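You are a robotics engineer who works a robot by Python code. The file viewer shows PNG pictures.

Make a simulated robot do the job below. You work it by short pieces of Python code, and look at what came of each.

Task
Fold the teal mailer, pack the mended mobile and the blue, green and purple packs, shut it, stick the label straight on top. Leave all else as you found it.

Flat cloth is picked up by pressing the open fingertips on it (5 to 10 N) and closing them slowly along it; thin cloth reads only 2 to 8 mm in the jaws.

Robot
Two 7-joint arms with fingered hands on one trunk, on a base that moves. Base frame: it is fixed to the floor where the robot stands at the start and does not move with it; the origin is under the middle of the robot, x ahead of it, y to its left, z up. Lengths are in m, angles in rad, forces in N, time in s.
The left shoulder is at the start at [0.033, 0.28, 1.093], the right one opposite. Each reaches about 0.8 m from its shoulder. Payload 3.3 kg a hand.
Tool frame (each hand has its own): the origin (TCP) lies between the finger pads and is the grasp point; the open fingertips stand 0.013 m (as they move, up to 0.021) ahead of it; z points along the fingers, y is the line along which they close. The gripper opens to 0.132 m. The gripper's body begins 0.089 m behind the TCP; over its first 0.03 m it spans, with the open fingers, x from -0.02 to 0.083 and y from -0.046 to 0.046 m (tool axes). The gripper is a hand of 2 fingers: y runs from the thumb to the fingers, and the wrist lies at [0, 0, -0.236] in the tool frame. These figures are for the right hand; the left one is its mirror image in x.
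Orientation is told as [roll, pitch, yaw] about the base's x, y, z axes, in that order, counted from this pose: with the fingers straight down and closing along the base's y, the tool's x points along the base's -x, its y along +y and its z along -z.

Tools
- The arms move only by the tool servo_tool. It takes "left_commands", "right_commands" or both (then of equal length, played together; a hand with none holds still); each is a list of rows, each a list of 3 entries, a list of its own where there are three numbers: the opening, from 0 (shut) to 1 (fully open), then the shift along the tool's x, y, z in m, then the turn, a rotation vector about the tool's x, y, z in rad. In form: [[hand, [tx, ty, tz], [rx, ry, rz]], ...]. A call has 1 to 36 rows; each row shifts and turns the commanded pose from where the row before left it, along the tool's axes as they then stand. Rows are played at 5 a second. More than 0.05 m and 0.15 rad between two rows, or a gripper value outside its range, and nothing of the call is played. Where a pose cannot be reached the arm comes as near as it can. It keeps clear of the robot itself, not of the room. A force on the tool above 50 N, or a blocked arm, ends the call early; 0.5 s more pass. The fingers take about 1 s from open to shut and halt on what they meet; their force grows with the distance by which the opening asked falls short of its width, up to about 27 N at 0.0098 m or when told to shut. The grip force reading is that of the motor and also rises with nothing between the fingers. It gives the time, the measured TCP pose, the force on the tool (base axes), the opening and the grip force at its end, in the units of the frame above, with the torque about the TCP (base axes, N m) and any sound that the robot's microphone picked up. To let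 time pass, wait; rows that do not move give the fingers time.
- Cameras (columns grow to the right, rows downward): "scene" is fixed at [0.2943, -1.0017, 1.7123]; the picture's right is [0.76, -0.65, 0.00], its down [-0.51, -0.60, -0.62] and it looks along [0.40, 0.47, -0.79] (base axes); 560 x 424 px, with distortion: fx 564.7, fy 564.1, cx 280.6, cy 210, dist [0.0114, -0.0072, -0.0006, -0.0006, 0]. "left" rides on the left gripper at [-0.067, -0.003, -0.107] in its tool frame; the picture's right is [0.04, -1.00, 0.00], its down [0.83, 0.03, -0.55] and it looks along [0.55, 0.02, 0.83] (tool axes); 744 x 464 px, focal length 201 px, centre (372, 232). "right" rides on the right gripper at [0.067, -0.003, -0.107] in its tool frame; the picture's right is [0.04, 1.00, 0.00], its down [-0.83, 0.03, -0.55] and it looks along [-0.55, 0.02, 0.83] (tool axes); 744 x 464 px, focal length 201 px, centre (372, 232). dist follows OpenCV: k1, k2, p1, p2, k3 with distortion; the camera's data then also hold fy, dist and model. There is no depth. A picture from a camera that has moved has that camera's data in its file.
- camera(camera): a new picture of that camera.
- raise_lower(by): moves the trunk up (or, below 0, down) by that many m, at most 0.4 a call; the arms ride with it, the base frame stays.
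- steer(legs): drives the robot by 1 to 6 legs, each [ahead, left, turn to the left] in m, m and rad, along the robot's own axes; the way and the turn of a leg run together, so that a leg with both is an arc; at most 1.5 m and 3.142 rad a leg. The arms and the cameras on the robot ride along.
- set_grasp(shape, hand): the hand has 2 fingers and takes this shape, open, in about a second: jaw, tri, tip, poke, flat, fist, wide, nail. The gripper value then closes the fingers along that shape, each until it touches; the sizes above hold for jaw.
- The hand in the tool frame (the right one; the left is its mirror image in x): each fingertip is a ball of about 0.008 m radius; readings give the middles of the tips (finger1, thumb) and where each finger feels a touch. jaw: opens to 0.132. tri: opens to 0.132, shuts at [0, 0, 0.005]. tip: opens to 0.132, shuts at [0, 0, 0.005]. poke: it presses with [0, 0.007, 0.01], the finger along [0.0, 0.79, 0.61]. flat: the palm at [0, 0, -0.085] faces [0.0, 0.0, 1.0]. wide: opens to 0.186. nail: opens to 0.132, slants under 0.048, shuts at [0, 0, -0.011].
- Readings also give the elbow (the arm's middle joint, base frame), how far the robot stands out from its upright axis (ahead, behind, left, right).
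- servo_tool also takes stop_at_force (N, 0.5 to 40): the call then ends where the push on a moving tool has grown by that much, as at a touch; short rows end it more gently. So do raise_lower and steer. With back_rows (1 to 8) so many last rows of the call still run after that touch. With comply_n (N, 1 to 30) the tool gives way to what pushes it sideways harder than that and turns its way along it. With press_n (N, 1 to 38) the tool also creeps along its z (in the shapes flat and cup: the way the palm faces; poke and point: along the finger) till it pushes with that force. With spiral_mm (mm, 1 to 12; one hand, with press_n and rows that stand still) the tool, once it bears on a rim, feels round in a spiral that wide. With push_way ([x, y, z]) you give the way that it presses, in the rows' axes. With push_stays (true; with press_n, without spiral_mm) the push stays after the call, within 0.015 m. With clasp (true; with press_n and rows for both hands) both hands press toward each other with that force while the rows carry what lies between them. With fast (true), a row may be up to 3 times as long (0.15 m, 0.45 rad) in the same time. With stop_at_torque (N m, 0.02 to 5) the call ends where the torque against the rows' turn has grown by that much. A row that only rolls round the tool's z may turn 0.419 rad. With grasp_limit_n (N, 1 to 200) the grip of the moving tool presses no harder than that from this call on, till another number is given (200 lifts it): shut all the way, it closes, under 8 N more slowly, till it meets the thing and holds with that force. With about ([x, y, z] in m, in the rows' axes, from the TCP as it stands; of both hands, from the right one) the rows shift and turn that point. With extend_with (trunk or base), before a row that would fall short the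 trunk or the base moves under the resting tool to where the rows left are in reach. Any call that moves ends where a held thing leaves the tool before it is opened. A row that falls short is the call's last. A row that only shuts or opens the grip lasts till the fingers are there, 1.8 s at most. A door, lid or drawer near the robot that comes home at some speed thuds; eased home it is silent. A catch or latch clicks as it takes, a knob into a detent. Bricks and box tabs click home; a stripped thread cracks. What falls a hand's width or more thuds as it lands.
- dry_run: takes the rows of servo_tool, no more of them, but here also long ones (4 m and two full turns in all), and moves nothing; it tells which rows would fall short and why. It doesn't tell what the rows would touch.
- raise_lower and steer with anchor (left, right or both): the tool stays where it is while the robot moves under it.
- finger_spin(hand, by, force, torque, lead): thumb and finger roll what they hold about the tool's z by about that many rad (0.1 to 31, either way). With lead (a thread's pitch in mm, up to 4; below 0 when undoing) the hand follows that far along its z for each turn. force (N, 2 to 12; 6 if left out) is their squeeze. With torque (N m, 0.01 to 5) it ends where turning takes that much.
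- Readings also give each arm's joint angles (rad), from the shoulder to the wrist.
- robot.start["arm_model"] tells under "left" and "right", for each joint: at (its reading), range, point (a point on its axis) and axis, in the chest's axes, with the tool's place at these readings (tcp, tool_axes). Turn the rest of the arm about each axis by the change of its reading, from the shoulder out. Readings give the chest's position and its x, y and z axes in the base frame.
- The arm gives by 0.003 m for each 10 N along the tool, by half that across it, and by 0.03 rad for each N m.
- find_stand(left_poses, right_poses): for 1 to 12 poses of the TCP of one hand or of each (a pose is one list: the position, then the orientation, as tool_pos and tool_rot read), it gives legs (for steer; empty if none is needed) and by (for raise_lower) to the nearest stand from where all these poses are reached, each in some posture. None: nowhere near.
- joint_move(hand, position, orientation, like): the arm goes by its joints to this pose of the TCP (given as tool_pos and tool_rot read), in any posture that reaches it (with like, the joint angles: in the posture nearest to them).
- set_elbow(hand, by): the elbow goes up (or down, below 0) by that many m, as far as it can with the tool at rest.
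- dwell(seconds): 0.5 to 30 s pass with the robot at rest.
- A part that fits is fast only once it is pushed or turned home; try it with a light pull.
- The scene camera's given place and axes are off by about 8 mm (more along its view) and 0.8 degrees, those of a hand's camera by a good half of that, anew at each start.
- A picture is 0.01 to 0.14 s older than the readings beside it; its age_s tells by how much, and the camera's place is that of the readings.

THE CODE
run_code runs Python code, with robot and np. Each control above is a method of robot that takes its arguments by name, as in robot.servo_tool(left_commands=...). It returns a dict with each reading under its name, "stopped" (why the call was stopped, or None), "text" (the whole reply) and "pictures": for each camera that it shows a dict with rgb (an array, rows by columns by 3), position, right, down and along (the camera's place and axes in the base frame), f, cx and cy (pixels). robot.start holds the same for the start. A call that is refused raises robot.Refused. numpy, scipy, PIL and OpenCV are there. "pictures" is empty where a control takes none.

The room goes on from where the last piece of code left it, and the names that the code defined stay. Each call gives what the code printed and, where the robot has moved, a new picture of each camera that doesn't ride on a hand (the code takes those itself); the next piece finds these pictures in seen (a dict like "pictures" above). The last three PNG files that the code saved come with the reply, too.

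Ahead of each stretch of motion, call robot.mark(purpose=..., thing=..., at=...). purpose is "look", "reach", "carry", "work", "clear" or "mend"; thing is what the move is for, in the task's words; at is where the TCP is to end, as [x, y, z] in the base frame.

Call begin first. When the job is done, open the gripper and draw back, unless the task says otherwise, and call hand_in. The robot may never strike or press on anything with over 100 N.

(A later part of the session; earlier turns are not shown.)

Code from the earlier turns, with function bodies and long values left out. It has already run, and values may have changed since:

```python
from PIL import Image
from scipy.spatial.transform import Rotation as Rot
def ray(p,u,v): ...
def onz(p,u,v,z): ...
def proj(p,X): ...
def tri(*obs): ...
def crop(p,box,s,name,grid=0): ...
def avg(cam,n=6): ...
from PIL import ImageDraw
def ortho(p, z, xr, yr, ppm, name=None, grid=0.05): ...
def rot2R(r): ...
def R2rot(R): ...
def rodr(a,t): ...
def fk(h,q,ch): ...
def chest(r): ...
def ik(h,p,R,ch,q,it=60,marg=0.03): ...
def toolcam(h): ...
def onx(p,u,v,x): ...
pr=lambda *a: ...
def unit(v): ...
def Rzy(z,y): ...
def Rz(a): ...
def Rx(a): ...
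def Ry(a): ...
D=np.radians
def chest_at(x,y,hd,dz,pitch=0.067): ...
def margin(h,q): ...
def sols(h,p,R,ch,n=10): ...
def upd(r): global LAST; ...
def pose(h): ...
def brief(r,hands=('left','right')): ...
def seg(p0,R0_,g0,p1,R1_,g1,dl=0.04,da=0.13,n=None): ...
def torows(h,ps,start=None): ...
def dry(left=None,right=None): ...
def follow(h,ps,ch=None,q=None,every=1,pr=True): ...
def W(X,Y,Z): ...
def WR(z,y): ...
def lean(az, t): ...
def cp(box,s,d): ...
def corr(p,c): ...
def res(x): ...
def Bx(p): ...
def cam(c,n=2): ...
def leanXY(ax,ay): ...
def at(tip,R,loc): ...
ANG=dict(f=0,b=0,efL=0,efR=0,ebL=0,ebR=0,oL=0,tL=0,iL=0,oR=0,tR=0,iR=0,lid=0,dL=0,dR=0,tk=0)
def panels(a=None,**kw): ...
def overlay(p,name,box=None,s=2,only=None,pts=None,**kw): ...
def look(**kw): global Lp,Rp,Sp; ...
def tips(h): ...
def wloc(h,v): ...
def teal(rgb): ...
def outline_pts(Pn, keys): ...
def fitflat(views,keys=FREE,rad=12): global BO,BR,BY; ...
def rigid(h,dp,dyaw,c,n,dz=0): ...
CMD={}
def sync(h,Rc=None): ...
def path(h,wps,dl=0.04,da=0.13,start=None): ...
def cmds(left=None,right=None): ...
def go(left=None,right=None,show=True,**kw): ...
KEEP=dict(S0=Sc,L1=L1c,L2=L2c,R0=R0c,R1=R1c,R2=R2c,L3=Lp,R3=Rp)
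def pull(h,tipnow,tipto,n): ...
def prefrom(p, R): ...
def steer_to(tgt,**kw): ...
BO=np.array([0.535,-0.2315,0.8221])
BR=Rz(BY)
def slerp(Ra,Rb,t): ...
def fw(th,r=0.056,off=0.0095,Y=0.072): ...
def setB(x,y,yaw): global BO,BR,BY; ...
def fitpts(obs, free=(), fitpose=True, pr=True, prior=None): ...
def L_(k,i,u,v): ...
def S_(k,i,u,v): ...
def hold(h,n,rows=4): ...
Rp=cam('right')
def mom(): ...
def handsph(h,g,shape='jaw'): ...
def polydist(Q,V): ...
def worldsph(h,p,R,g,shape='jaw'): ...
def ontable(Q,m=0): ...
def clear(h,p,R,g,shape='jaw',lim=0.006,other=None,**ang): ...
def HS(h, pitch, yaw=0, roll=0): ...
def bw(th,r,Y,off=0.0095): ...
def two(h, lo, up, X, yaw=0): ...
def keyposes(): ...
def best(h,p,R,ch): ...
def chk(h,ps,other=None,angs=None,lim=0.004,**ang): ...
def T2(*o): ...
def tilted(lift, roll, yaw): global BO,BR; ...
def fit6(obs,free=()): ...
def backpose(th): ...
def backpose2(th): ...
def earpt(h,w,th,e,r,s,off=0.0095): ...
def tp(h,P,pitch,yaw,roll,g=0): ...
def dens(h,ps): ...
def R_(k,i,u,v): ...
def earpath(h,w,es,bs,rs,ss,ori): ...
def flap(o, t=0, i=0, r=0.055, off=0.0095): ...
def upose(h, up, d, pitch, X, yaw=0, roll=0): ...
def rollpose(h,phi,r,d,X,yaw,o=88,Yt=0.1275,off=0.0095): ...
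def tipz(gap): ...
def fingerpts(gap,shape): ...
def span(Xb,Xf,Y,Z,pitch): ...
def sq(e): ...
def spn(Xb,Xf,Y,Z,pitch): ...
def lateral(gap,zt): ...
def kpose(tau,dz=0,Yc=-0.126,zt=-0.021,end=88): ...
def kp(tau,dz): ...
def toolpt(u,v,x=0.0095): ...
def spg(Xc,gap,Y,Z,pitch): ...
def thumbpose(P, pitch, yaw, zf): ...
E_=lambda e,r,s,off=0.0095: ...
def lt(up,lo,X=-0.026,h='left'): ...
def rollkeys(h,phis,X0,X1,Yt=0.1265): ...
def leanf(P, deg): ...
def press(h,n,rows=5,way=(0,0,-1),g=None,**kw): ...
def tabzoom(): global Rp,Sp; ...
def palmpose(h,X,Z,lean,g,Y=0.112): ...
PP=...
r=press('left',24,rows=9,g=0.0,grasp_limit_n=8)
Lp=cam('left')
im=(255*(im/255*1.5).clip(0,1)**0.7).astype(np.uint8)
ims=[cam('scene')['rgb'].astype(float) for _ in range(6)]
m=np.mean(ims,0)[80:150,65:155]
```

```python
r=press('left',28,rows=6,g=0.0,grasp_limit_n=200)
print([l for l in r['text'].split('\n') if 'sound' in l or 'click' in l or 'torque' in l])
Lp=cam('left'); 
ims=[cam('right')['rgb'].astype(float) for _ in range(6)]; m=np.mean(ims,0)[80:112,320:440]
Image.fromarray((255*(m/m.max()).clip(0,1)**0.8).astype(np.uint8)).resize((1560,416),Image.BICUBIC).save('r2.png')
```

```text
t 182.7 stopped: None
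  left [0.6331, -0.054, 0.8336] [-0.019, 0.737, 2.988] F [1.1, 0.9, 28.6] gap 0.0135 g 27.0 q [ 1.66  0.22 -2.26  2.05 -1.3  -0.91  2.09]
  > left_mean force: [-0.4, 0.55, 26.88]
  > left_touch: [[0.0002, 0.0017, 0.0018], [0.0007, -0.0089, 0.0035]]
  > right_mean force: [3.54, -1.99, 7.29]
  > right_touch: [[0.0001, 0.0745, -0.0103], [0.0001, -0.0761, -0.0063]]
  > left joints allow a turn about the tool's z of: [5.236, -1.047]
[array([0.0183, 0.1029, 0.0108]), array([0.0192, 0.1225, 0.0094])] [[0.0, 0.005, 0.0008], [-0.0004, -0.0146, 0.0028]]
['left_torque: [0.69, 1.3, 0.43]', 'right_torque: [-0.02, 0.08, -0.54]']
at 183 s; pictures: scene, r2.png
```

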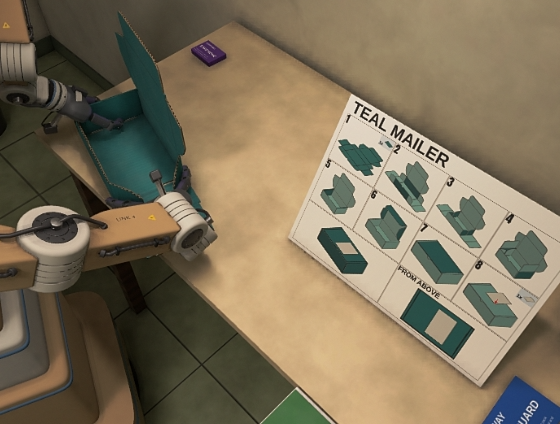

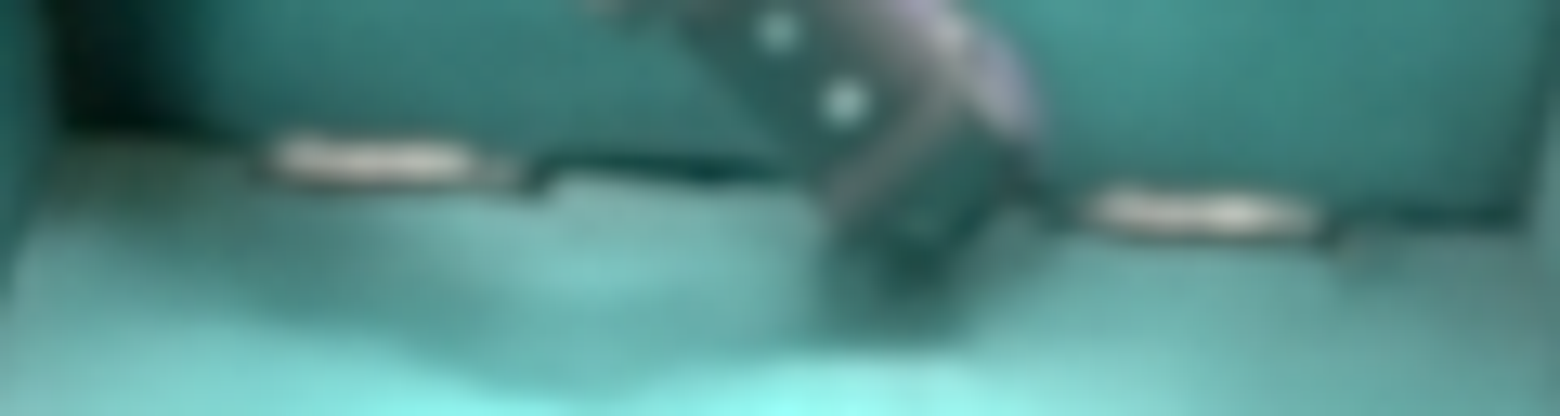

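```python
Rp=cam('right')
ims=[cam('right')['rgb'].astype(float) for _ in range(8)]; M=np.mean(ims,0)
m=M[215:275,250:510]
Image.fromarray((255*((m-m.min())/(m.max()-m.min())).clip(0,1)**0.9).astype(np.uint8)).resize((1560,360),Image.BICUBIC).save('r2.png')
for x in (320,378,437):
    print(x,[(v,int(M[v,x-6:x+6,1].mean()),int(M[v,x-6:x+6,0].mean())) for v in range(230,262)])
    print([ (v,Bx(onz(Rp,x,v,BO[2]))[1].round(4)) for v in range(232,260,3)])
```

```text
320 [(230, 107, 58), (231, 106, 58), (232, 105, 61), (233, 96, 60), (234, 72, 51), (235, 62, 58), (236, 89, 100), (237, 114, 132), (238, 122, 140), (239, 121, 132), (240, 114, 110), (241, 105, 84), (242, 100, 67), (243, 100, 61), (244, 98, 58), (245, 97, 57), (246, 98, 59), (247, 101, 61), (248, 103, 62), (249, 106, 62), (250, 108, 63), (251, 111, 63), (252, 114, 64), (253, 117, 65), (254, 118, 65), (255, 118, 65), (256, 116, 64), (257, 114, 63), (258, 113, 62), (259, 112, 62), (260, 112, 62), (261, 112, 61)]
[(232, np.float64(-0.102)), (235, np.float64(-0.1044)), (238, np.float64(-0.1068)), (241, np.float64(-0.1091)), (244, np.float64(-0.1114)), (247, np.float64(-0.1137)), (250, np.float64(-0.1159)), (253, np.float64(-0.1181)), (256, np.float64(-0.1202)), (259, np.float64(-0.1223))]
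378 [(230, 151, 71), (231, 149, 70), (232, 147, 69), (233, 146, 68), (234, 146, 68), (235, 146, 69), (236, 148, 69), (237, 149, 71), (238, 151, 72), (239, 151, 73), (240, 150, 73), (241, 147, 72), (242, 144, 71), (243, 142, 71), (244, 139, 71), (245, 137, 71), (246, 136, 71), (247, 134, 71), (248, 130, 69), (249, 129, 69), (250, 130, 69), (251, 132, 70), (252, 134, 70), (253, 137, 71), (254, 141, 71), (255, 144, 72), (256, 147, 73), (257, 148, 73), (258, 147, 72), (259, 145, 71), (260, 143, 70), (261, 141, 69)]
[(232, np.float64(-0.1006)), (235, np.float64(-0.1031)), (238, np.float64(-0.1055)), (241, np.float64(-0.1079)), (244, np.float64(-0.1103)), (247, np.float64(-0.1126)), (250, np.float64(-0.1148)), (253, np.float64(-0.117)), (256, np.float64(-0.1192)), (259, np.float64(-0.1213))]
437 [(230, 105, 55), (231, 107, 57), (232, 108, 57), (233, 108, 57), (234, 108, 57), (235, 107, 57), (236, 108, 57), (237, 109, 59), (238, 109, 63), (239, 101, 65), (240, 77, 58), (241, 66, 65), (242, 91, 103), (243, 112, 131), (244, 119, 136), (245, 118, 125), (246, 113, 103), (247, 109, 79), (248, 109, 66), (249, 109, 62), (250, 107, 60), (251, 104, 57), (252, 103, 56), (253, 104, 58), (254, 106, 59), (255, 109, 60), (256, 112, 61), (257, 116, 62), (258, 120, 64), (259, 123, 65), (260, 123, 65), (261, 123, 65)]
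[(232, np.float64(-0.0992)), (235, np.float64(-0.1017)), (238, np.float64(-0.1042)), (241, np.float64(-0.1066)), (244, np.float64(-0.109)), (247, np.float64(-0.1114)), (250, np.float64(-0.1137)), (253, np.float64(-0.1159)), (256, np.float64(-0.1181)), (259, np.float64(-0.1203))]
at 183 s; pictures: r2.png
```

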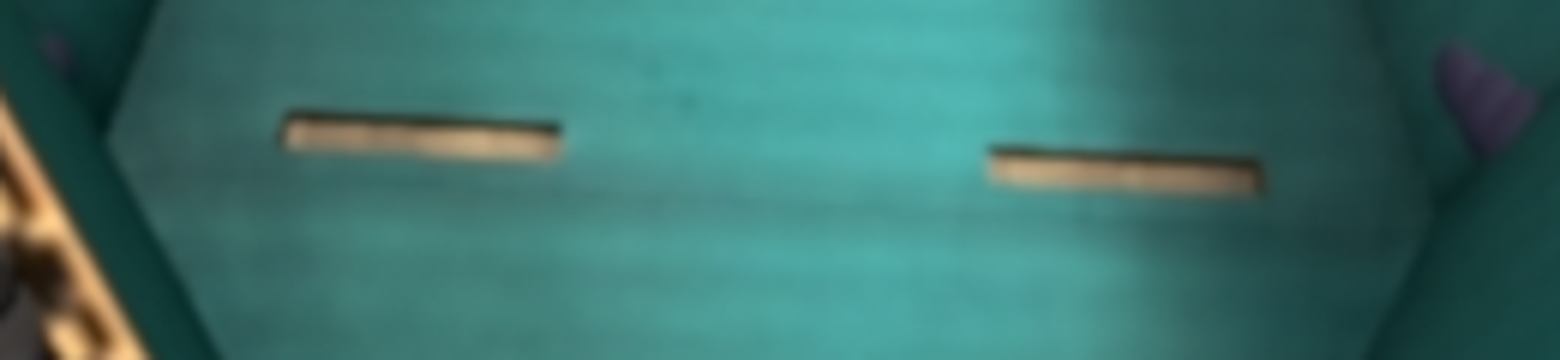

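```python
def tz():
    ims=[cam('right')['rgb'].astype(float) for _ in range(4)]; m=np.mean(ims,0)[0:120,310:470]
    Image.fromarray((255*(m/np.percentile(m[70:],99.9)).clip(0,1)**0.8).astype(np.uint8)).resize((1440,1080),Image.BICUBIC).save('r2.png')
def snd(r): print([l for l in r['text'].split('\n') if 'sound' in l or 'click' in l or 'hear' in l or 'torque' in l])
robot.mark(purpose='mend',thing='teal mailer, left tabs',at=[0.633,-0.053,0.839])
r=press('left',1.5,rows=6,g=0.19); snd(r); tz()
```

```text
t 184.7 stopped: None
  left [0.6332, -0.0534, 0.8372] [0.001, 0.76, 2.992] F [-1.7, -2.6, 2.2] gap 0.0232 g 0.1 q [ 1.66  0.22 -2.26  2.07 -1.33 -0.94  2.14]
  > left_mean force: [-0.39, -3.04, 3.63]
  > left_touch: [[-0.0002, 0.0041, 0.0022], -]
  > right_mean force: [1.86, -1.58, 8.54]
  > right_touch: [[0.0005, 0.0739, -0.0107], [0.0, -0.0761, -0.0051]]
  > left joints allow a turn about the tool's z of: [5.236, -0.873]
[array([0.0191, 0.0974, 0.0134]), array([0.0197, 0.1257, 0.0132])] [[-0.0002, 0.0111, 0.0022], [0.0001, -0.0172, 0.0027]]
['left_torque: [0.13, 0.12, 0.13]', 'right_torque: [-0.01, 0.09, -0.39]']
at 185 s; pictures: scene, r2.png
```

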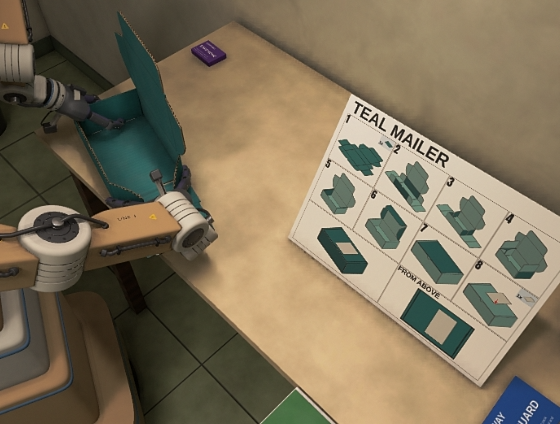

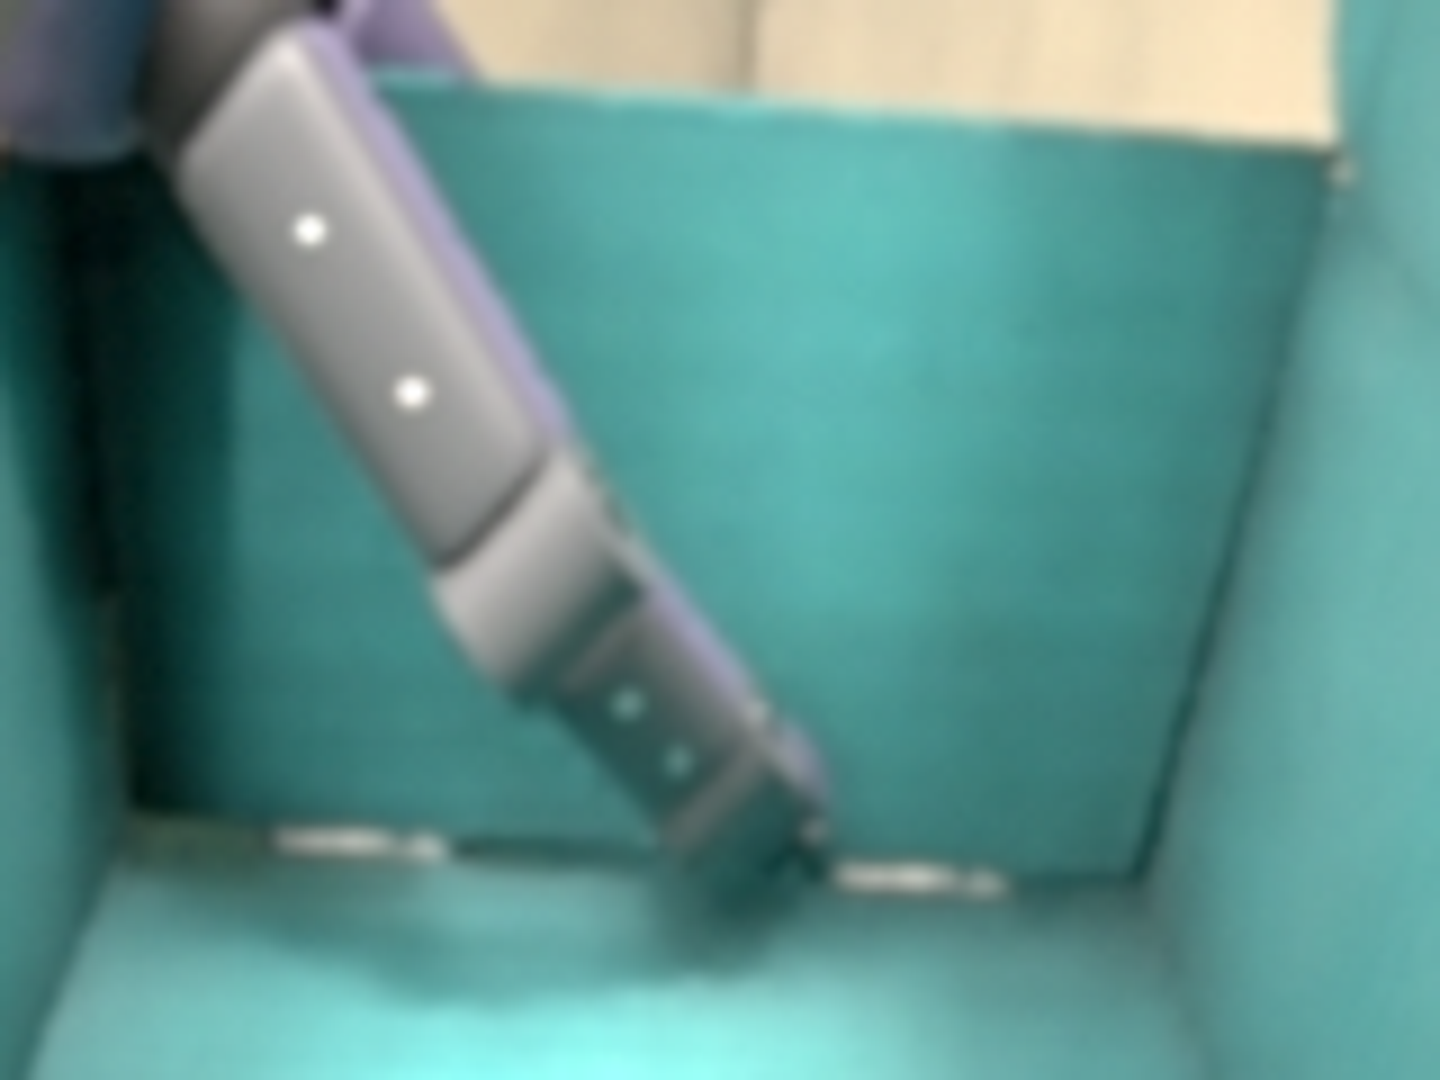

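```python
robot.mark(purpose='work',thing='teal mailer, left tabs',at=[0.633,-0.053,0.834])
r=press('left',22,rows=6); snd(r); tz()
```

```text
t 186.4 stopped: None
  left [0.6319, -0.0552, 0.8345] [-0.013, 0.748, 2.992] F [-1.4, -4.8, 20.6] gap 0.0216 g 0.0 q [ 1.65  0.22 -2.25  2.05 -1.32 -0.93  2.12]
  > left_mean force: [-1.55, -4.31, 16.58]
  > left_touch: [[-0.0037, 0.0061, 0.0078], [-0.0009, -0.0106, 0.0033]]
  > right_mean force: [3.95, -0.48, 7.18]
  > right_touch: [[-0.0005, 0.074, -0.0099], [0.0004, -0.0762, -0.0069]]
  > left joints allow a turn about the tool's z of: [5.236, -1.047]
[array([0.0183, 0.0977, 0.0111]), array([0.0206, 0.1244, 0.0094])] [[0.0002, 0.0088, 0.0019], [0.0008, -0.0178, 0.005]]
['left_torque: [0.54, 0.84, 0.42]', 'right_torque: [0.01, 0.09, -0.41]']
at 186 s; pictures: scene, r2.png
```

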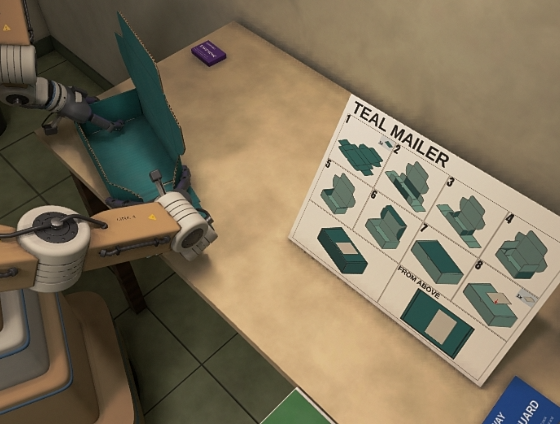

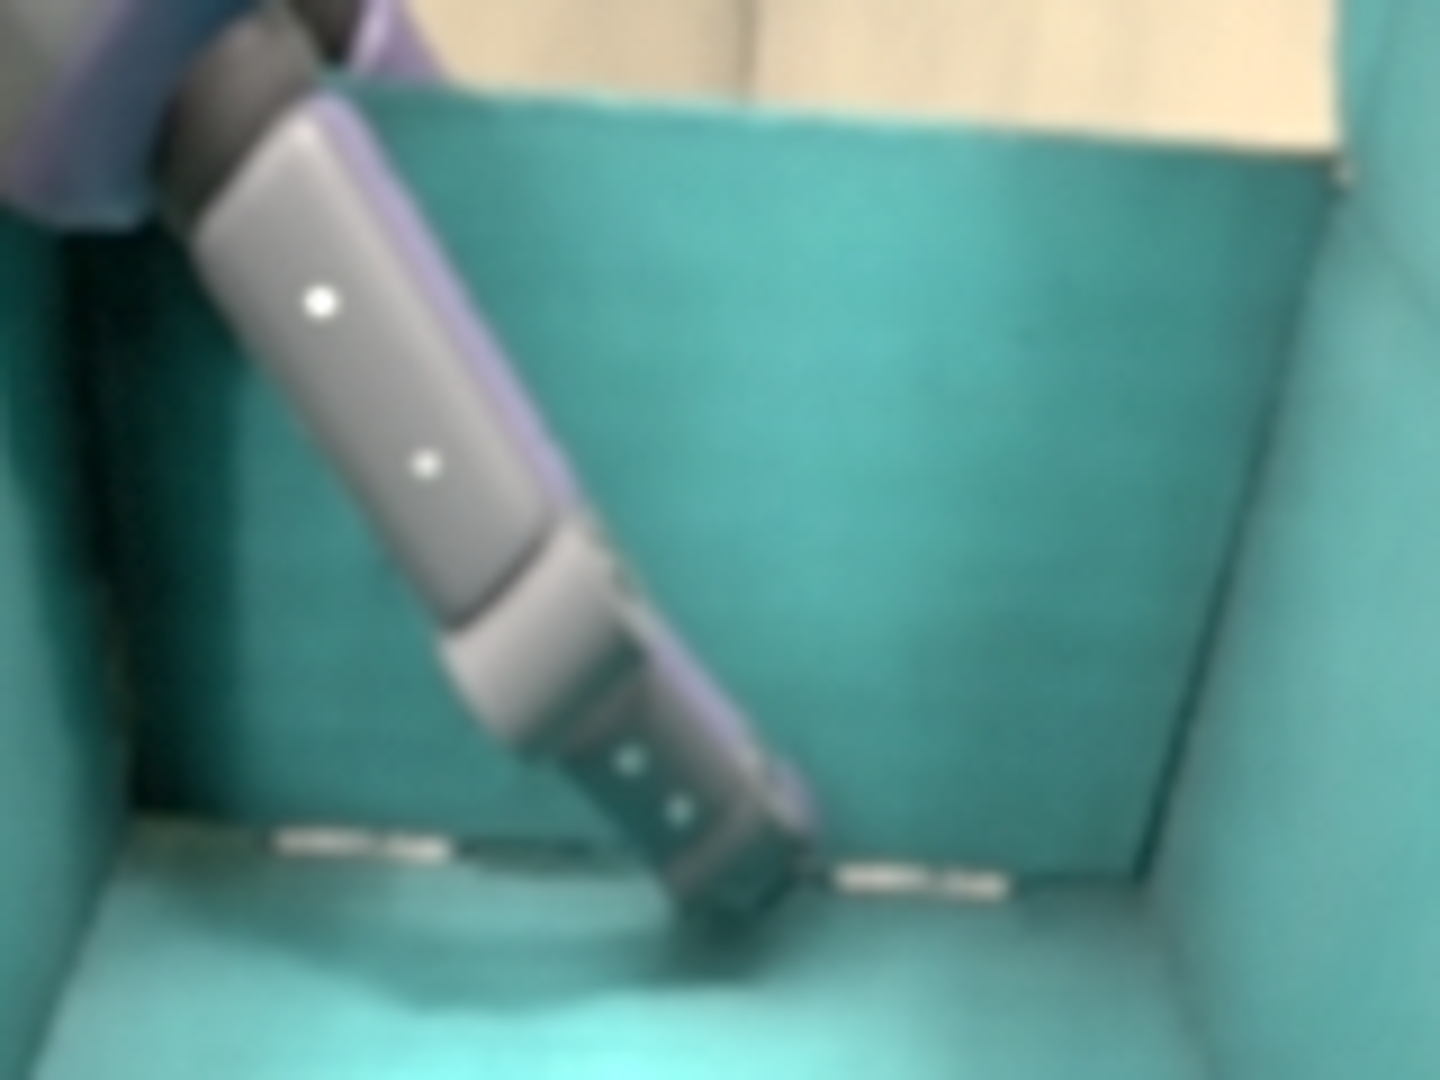

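```python
p,R=CMD['left'][:2]; piv=p+R@np.array([-0.02,0,-0.089])
ps=[]
for a in (2,4):
    Q=Rot.from_rotvec(BR[:,1]*D(-a)).as_matrix(); ps.append((piv+Q@(p-piv),Q@R,0.19))
print([Bx(q[0]).round(4) for q in ps],Bx(p).round(4))
ps+= [ps[-1]]*2+[(ps[-1][0],ps[-1][1],0.0)]*4
r=go(left=ps,press_n=22,push_way=wloc('left',[0,0,-1])); snd(r); tz()
```

```text
[array([0.0175, 0.1106, 0.0077]), array([0.0191, 0.1106, 0.0105])] [0.0158 0.1106 0.005 ]
t 188.4 stopped: None
  left [0.635, -0.0549, 0.8329] [-0.031, 0.803, 2.994] F [-4.0, -5.0, 21.3] gap 0.0157 g 26.6 q [ 1.61  0.15 -2.27  2.02 -1.44 -0.97  2.26]
  > left_mean force: [-2.58, -5.46, 20.07]
  > left_touch: [[0.0004, -0.0009, 0.0016], [0.0009, -0.0111, 0.0026]]
  > right_mean force: [2.65, 0.02, 7.16]
  > right_touch: [[0.0, 0.0739, -0.0103], [0.0, -0.0764, -0.0051]]
  > left joints allow a turn about the tool's z of: [5.411, -0.698]
  err left [ 0.0001 -0.0034  0.0003] 0.047 tips [array([0.0194, 0.1039, 0.011 ]), array([0.0224, 0.1236, 0.0091])]
['left_torque: [0.99, 1.2, 0.88]', 'right_torque: [-0.02, 0.05, -0.5]']
at 188 s; pictures: scene, r2.png
```

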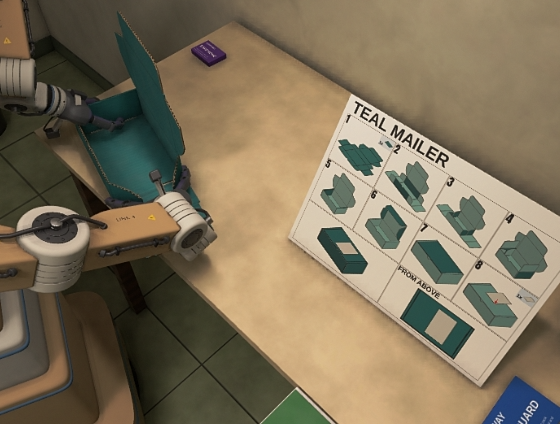

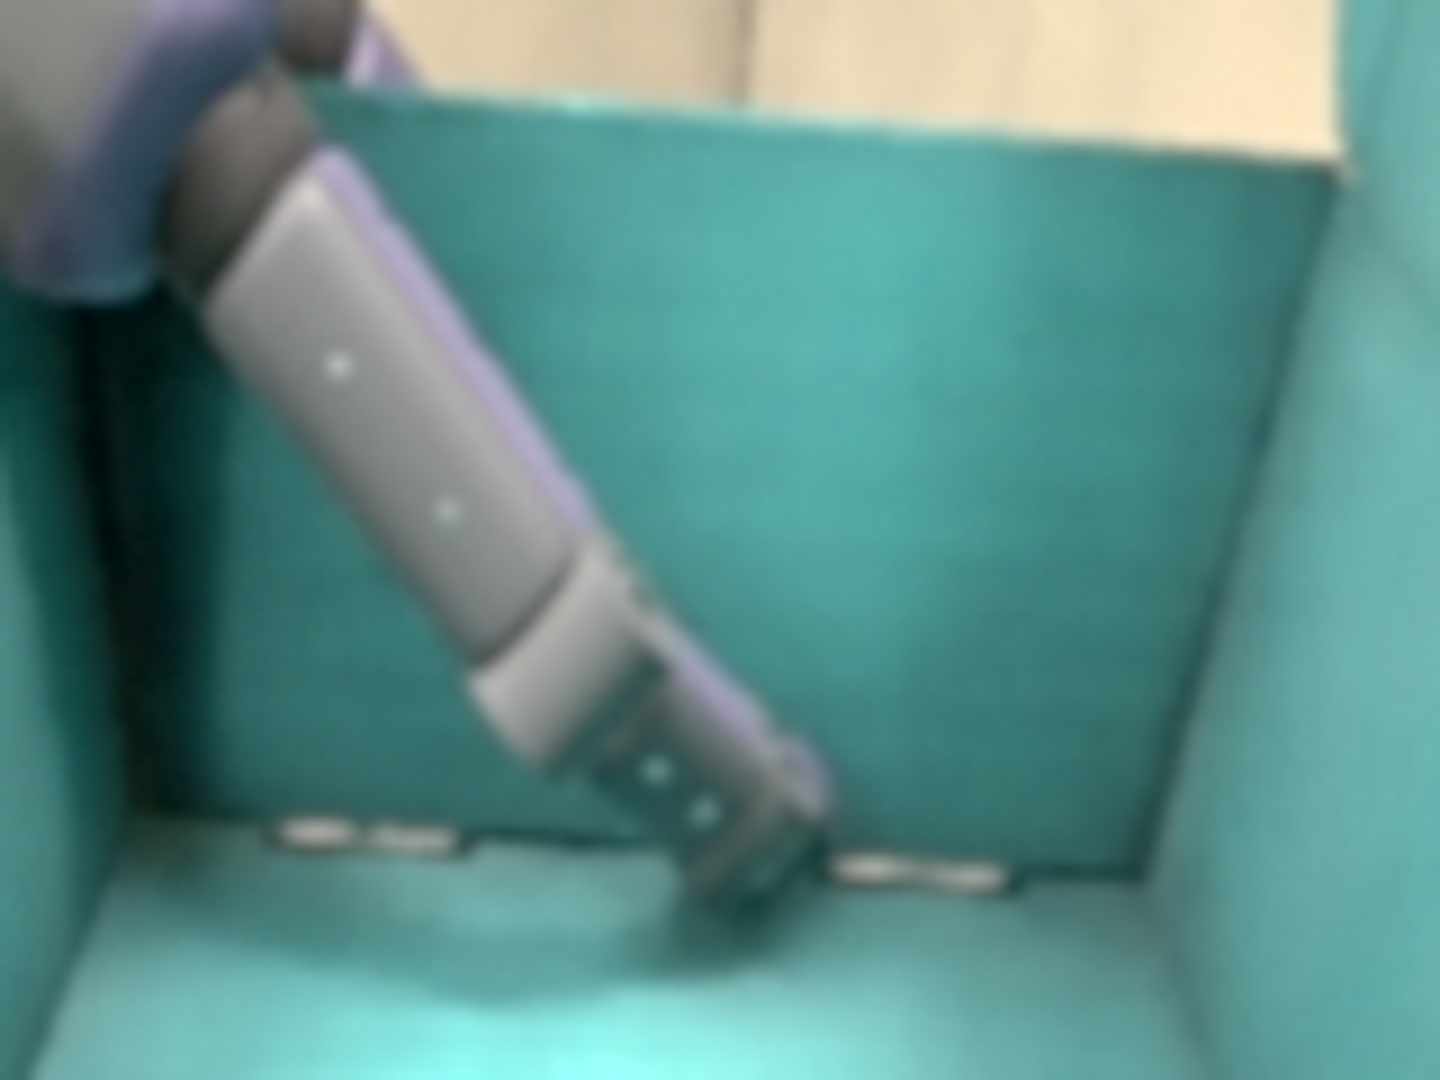

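```python
Lp=cam('left'); 
im=Lp['rgb'].astype(float); im=(255*(im/255*1.5).clip(0,1)**0.7).astype(np.uint8)
Image.fromarray(im).resize((1488,928),Image.BICUBIC).save('l.png')
ims=[cam('scene')['rgb'].astype(float) for _ in range(6)]; m=np.mean(ims,0)[70:160,40:155]
Image.fromarray((255*(m/140).clip(0,1)**0.8).astype(np.uint8)).resize((1380,1080),Image.BICUBIC).save('s2.png')
print(Bx(Lp['position']), list(KEEP))
print(r['text'])
```

```text
[-0.1025  0.1128  0.0386] ['S0', 'L1', 'L2', 'R0', 'R1', 'R2', 'L3', 'R3', 'L4', 'R4']
t: 188.4
left_tool_pos: [0.635, -0.0549, 0.8329]
left_tool_rot: [-0.031, 0.803, 2.994]
left_force: [-4.0, -5.0, 21.3]
left_mean force: [-2.58, -5.46, 20.07]
left_torque: [0.99, 1.2, 0.88]
left_finger_gap: 0.0157
left_grasp_force: 26.6
left_shape: jaw
left_fingertips: [[-0.0001, 0.0034, -0.0005], [0.0006, -0.0162, 0.0036]]
left_touch: [[0.0004, -0.0009, 0.0016], [0.0009, -0.0111, 0.0026]]
left_joint angles: [1.611, 0.154, -2.267, 2.016, -1.44, -0.969, 2.265]
left_elbow: [0.5392, 0.0604, 1.1835]
right_tool_pos: [0.583, -0.261, 0.8335]
right_tool_rot: [0.006, 1.195, -1.713]
right_force: [3.5, 0.1, 7.0]
right_mean force: [2.65, 0.02, 7.16]
right_torque: [-0.02, 0.05, -0.5]
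right_finger_gap: 0.1445
right_grasp_force: 23.7
right_shape: wide
right_fingertips: [[0.0006, 0.078, 0.0016], [-0.0002, -0.0831, -0.0002]]
right_touch: [[0.0, 0.0739, -0.0103], [0.0, -0.0764, -0.0051]]
right_joint angles: [1.166, 0.044, -1.599, 0.4, -0.822, 1.042, 1.923]
right_elbow: [0.3436, -0.4701, 1.0744]
left joints allow a turn about the tool's z of: [5.411, -0.698]
trunk travel left (down, up): [-0.475, 0.286]
robot x, y, heading: [0.1472, -0.13, -0.306]
stands out: [0.544, 0.309, 0.371, 0.339]
chest position: [0.1545, -0.136, 1.1944]
chest axes: [[0.9531, -0.3012, -0.0281], [0.3014, 0.9535, 0.0016], [0.0263, -0.01, 0.9996]]
at 188 s; pictures: l.png, s2.png
```

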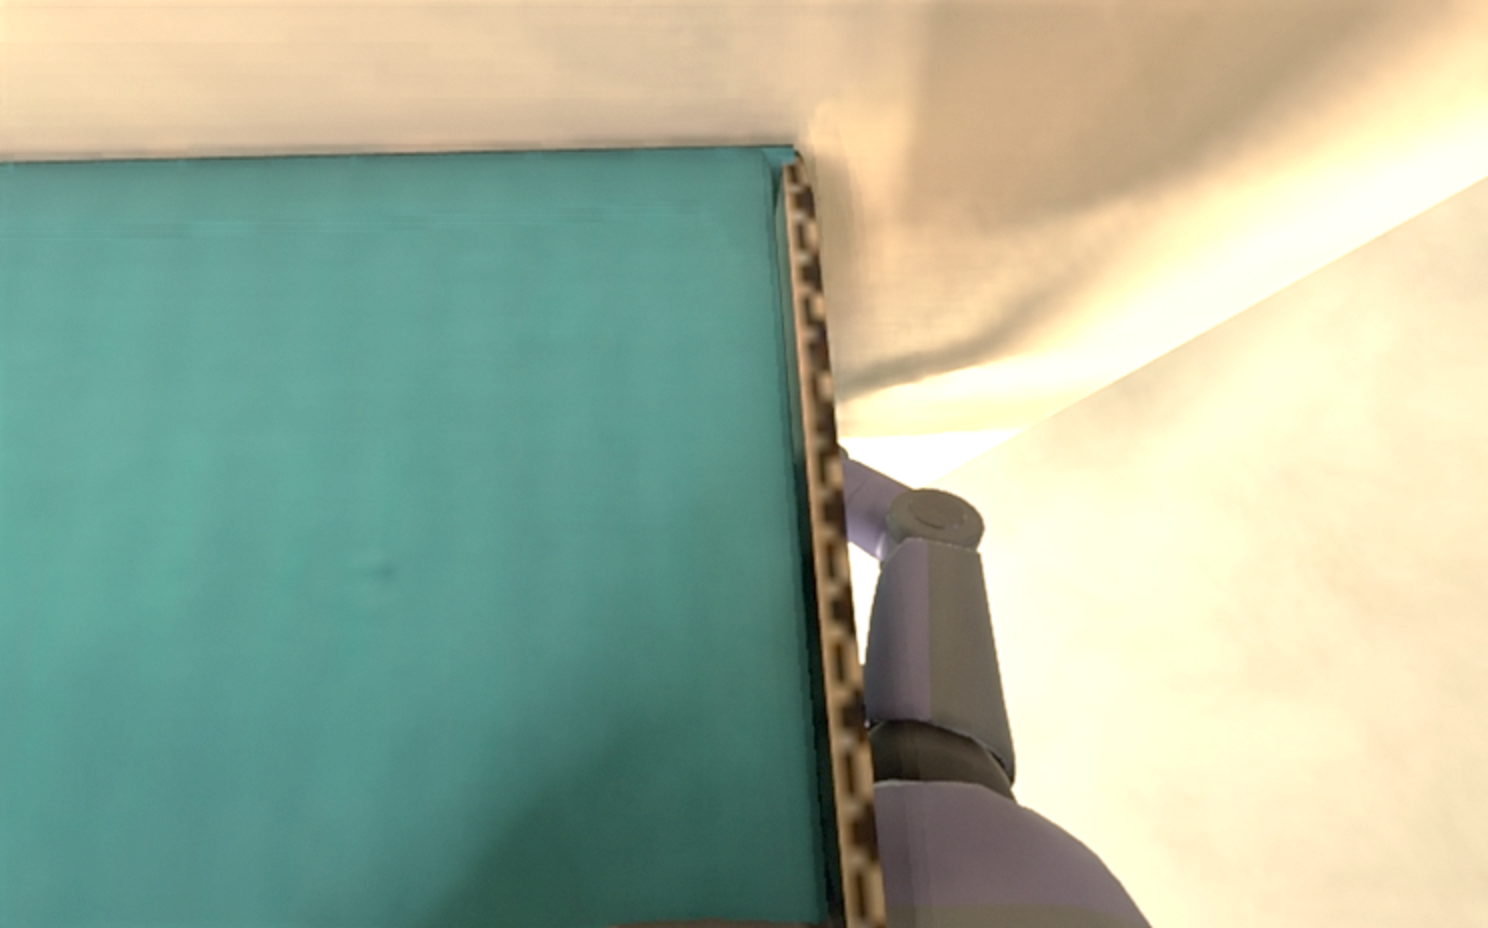

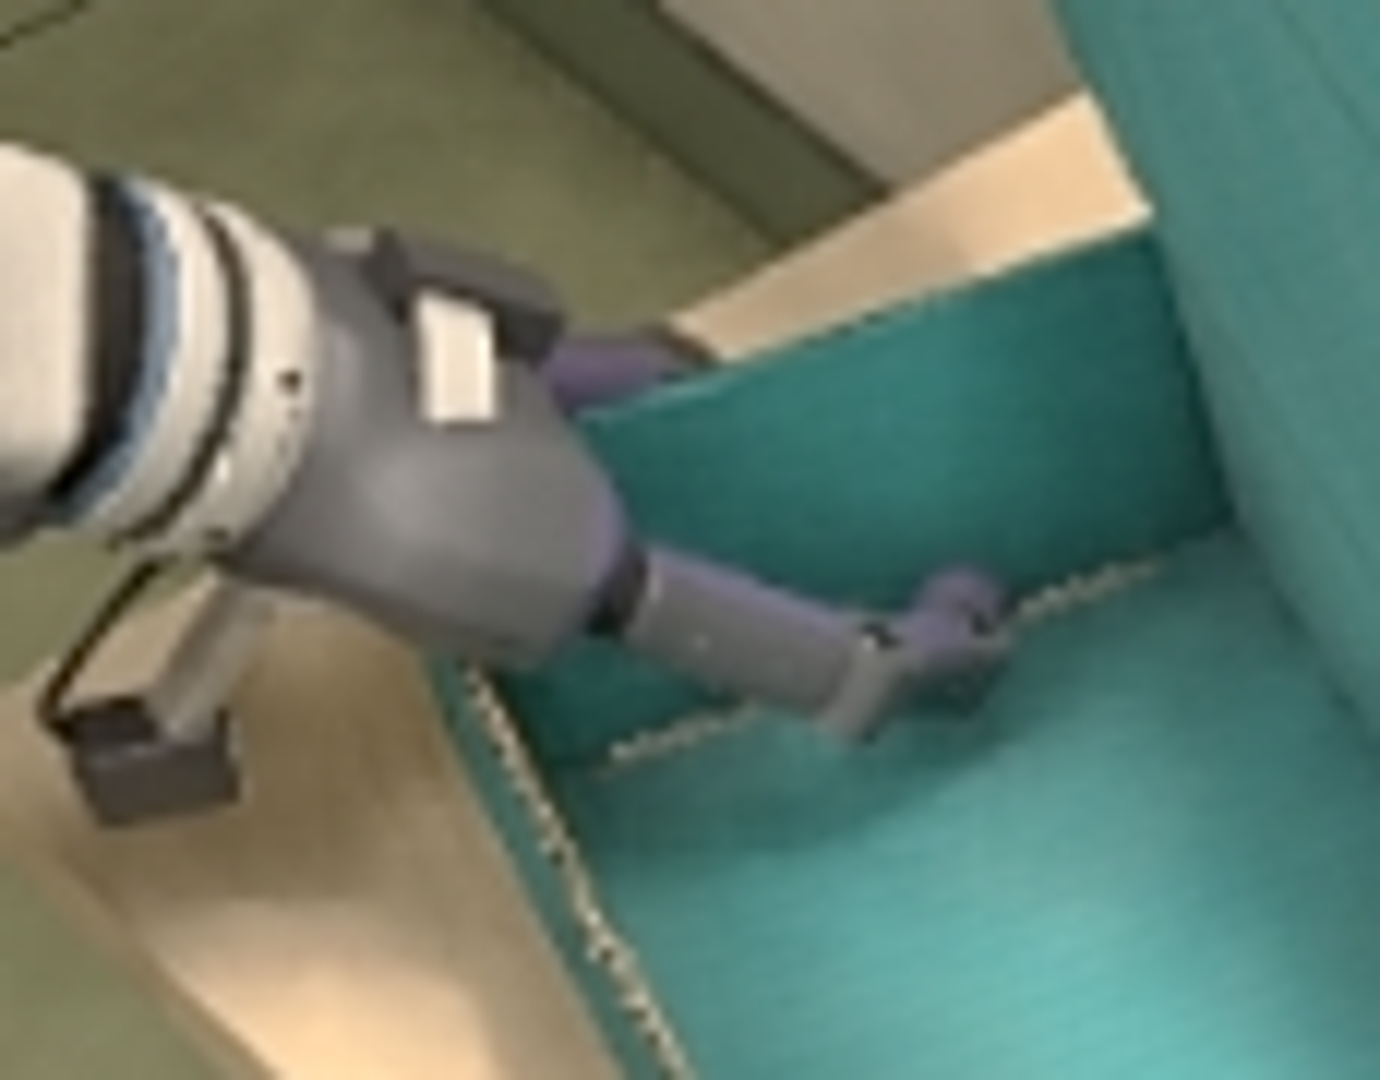

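```python
ks=['L1','L2','L3','L4','R1','R2','R3','R4']
sheet=Image.new('RGB',(744*2,464*4))
for i,k in enumerate(ks):
    im=Image.fromarray(KEEP[k]['rgb']); ImageDraw.Draw(im).text((5,5),k,fill=(255,255,0)); sheet.paste(im,((i%2)*744,(i//2)*464)); print(k,np.round(KEEP[k]['position'],3))
sheet.save('k.png')
import glob,os
print(sorted(glob.glob('*.png')))
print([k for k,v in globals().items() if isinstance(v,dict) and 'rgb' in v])
```

```text
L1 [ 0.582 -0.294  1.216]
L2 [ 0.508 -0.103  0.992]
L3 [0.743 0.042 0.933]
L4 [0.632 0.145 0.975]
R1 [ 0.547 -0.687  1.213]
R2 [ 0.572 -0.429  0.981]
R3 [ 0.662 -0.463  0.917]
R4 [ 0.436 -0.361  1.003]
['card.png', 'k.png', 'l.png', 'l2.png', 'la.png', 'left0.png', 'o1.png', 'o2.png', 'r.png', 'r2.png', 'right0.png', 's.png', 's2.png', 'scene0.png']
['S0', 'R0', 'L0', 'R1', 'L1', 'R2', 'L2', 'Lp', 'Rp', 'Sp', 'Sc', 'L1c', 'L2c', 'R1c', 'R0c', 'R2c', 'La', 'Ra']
at 188 s; pictures: k.png
```

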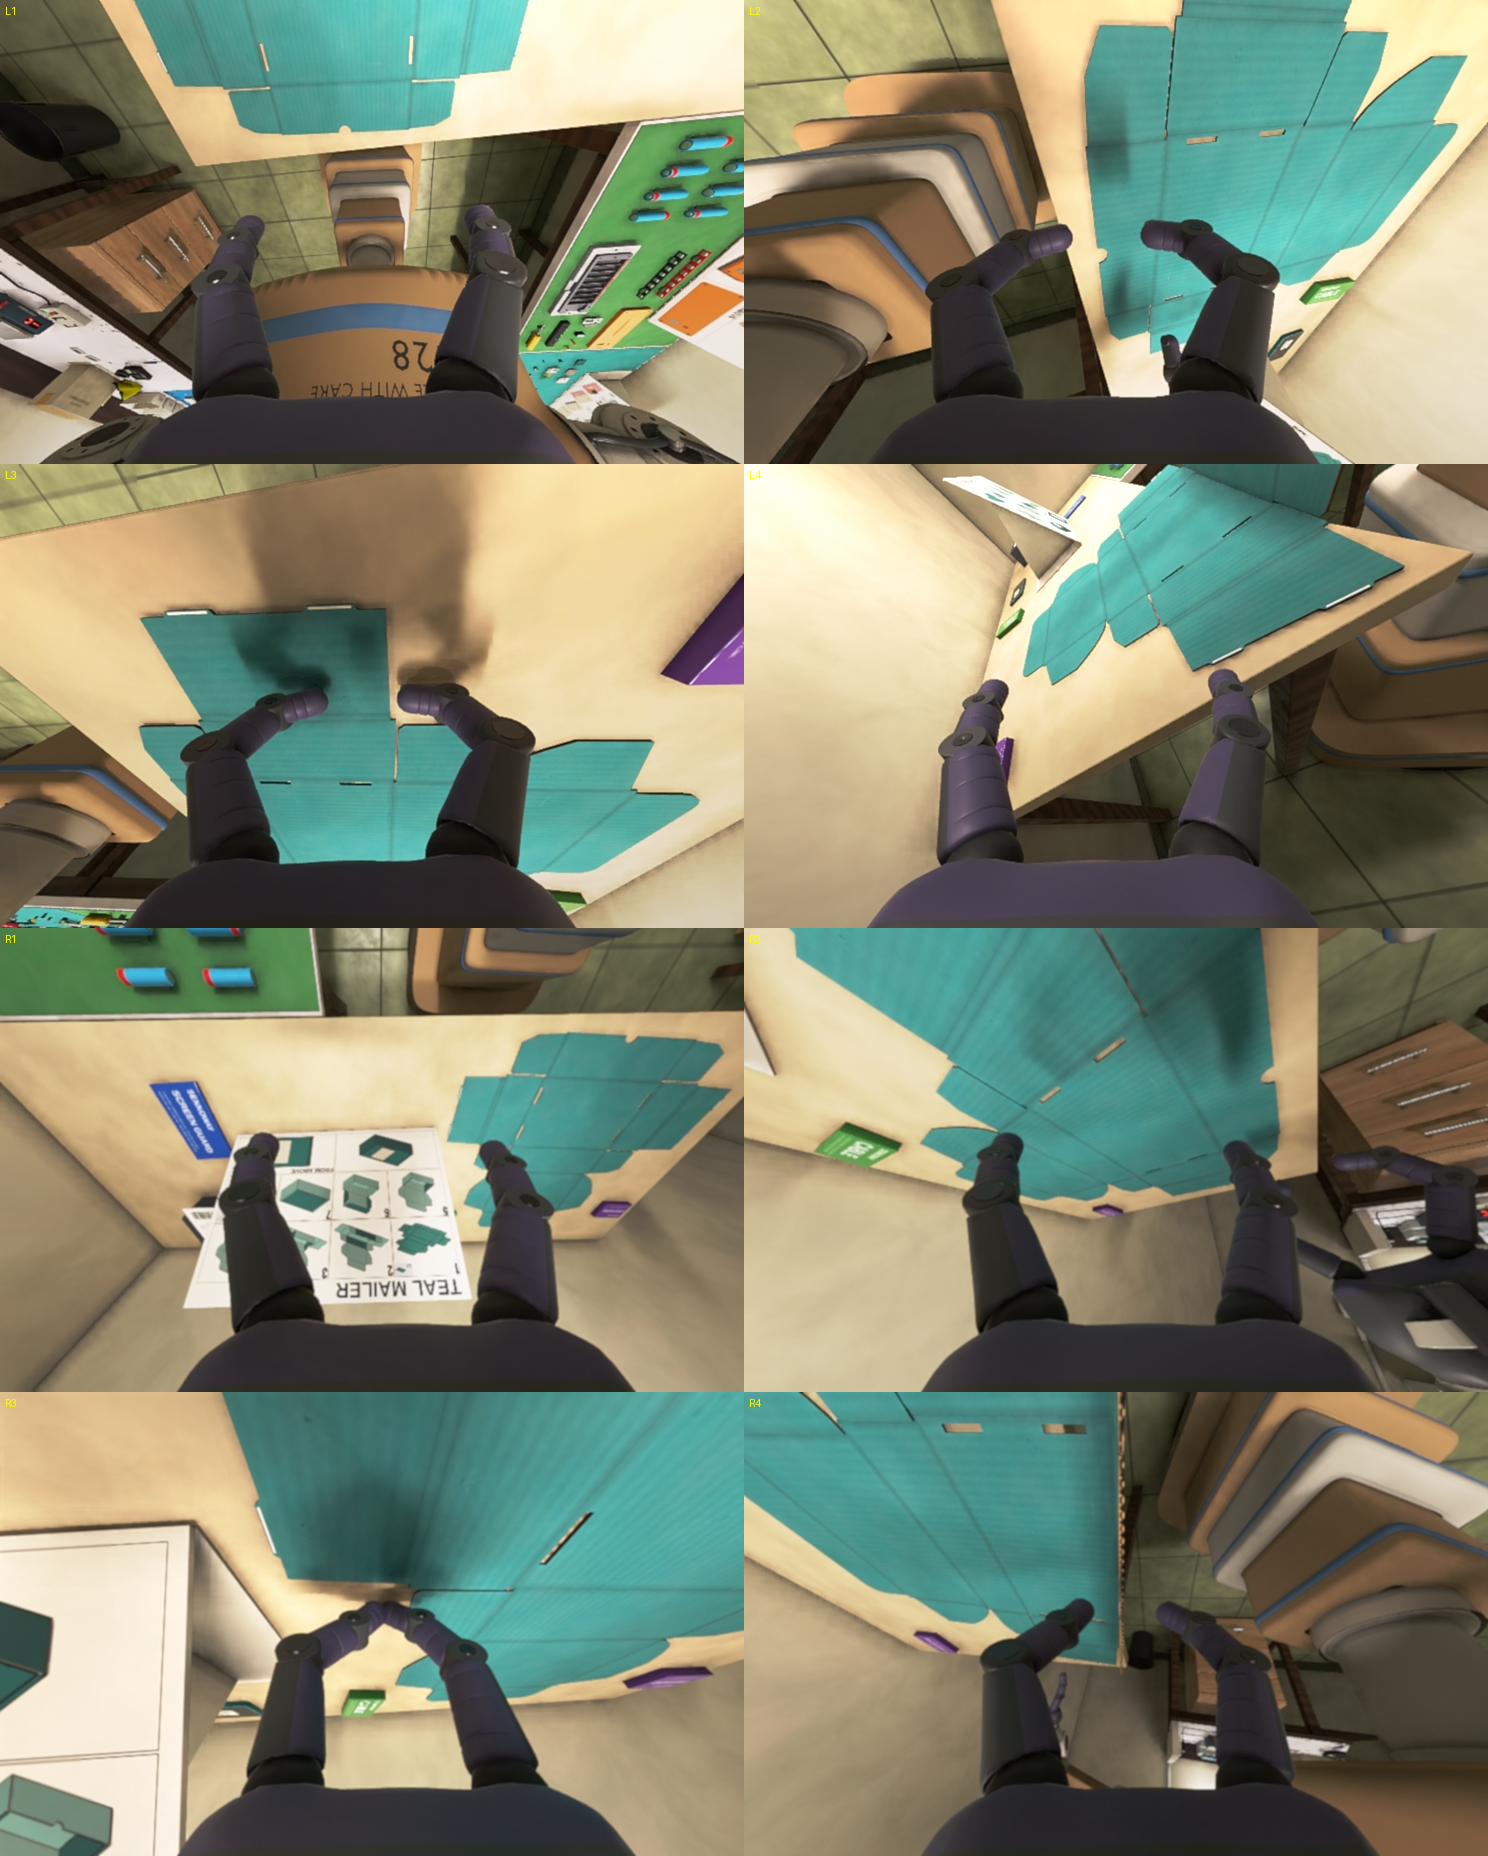

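```python
a=Image.fromarray(KEEP['L3']['rgb'][130:170,135:395]).resize((1560,240),Image.BICUBIC)
b=Image.fromarray(KEEP['R3']['rgb'][95:200,235:315]).resize((640,840),Image.BICUBIC)
c=Image.fromarray(KEEP['L4']['rgb'][90:215,440:670]).resize((920,500),Image.BICUBIC)
s=Image.new('RGB',(1560,1090)); s.paste(a,(0,0)); s.paste(b,(0,245)); s.paste(c,(640,245)); s.save('k.png')
p=KEEP['L3']
c0=onz(p,270,143,0.8221); print(c0)
im=ortho(p,0.8221,(c0[0]-0.11,c0[0]+0.11),(c0[1]-0.17,c0[1]+0.03),6000,None,0.02)
a=np.asarray(im).astype(float); Image.fromarray(((a-60)/(190-60)*255).clip(0,255).astype(np.uint8)).save('o1.png')
```

```text
[0.6835 0.0237 0.8221]
at 188 s; pictures: k.png, o1.png
```

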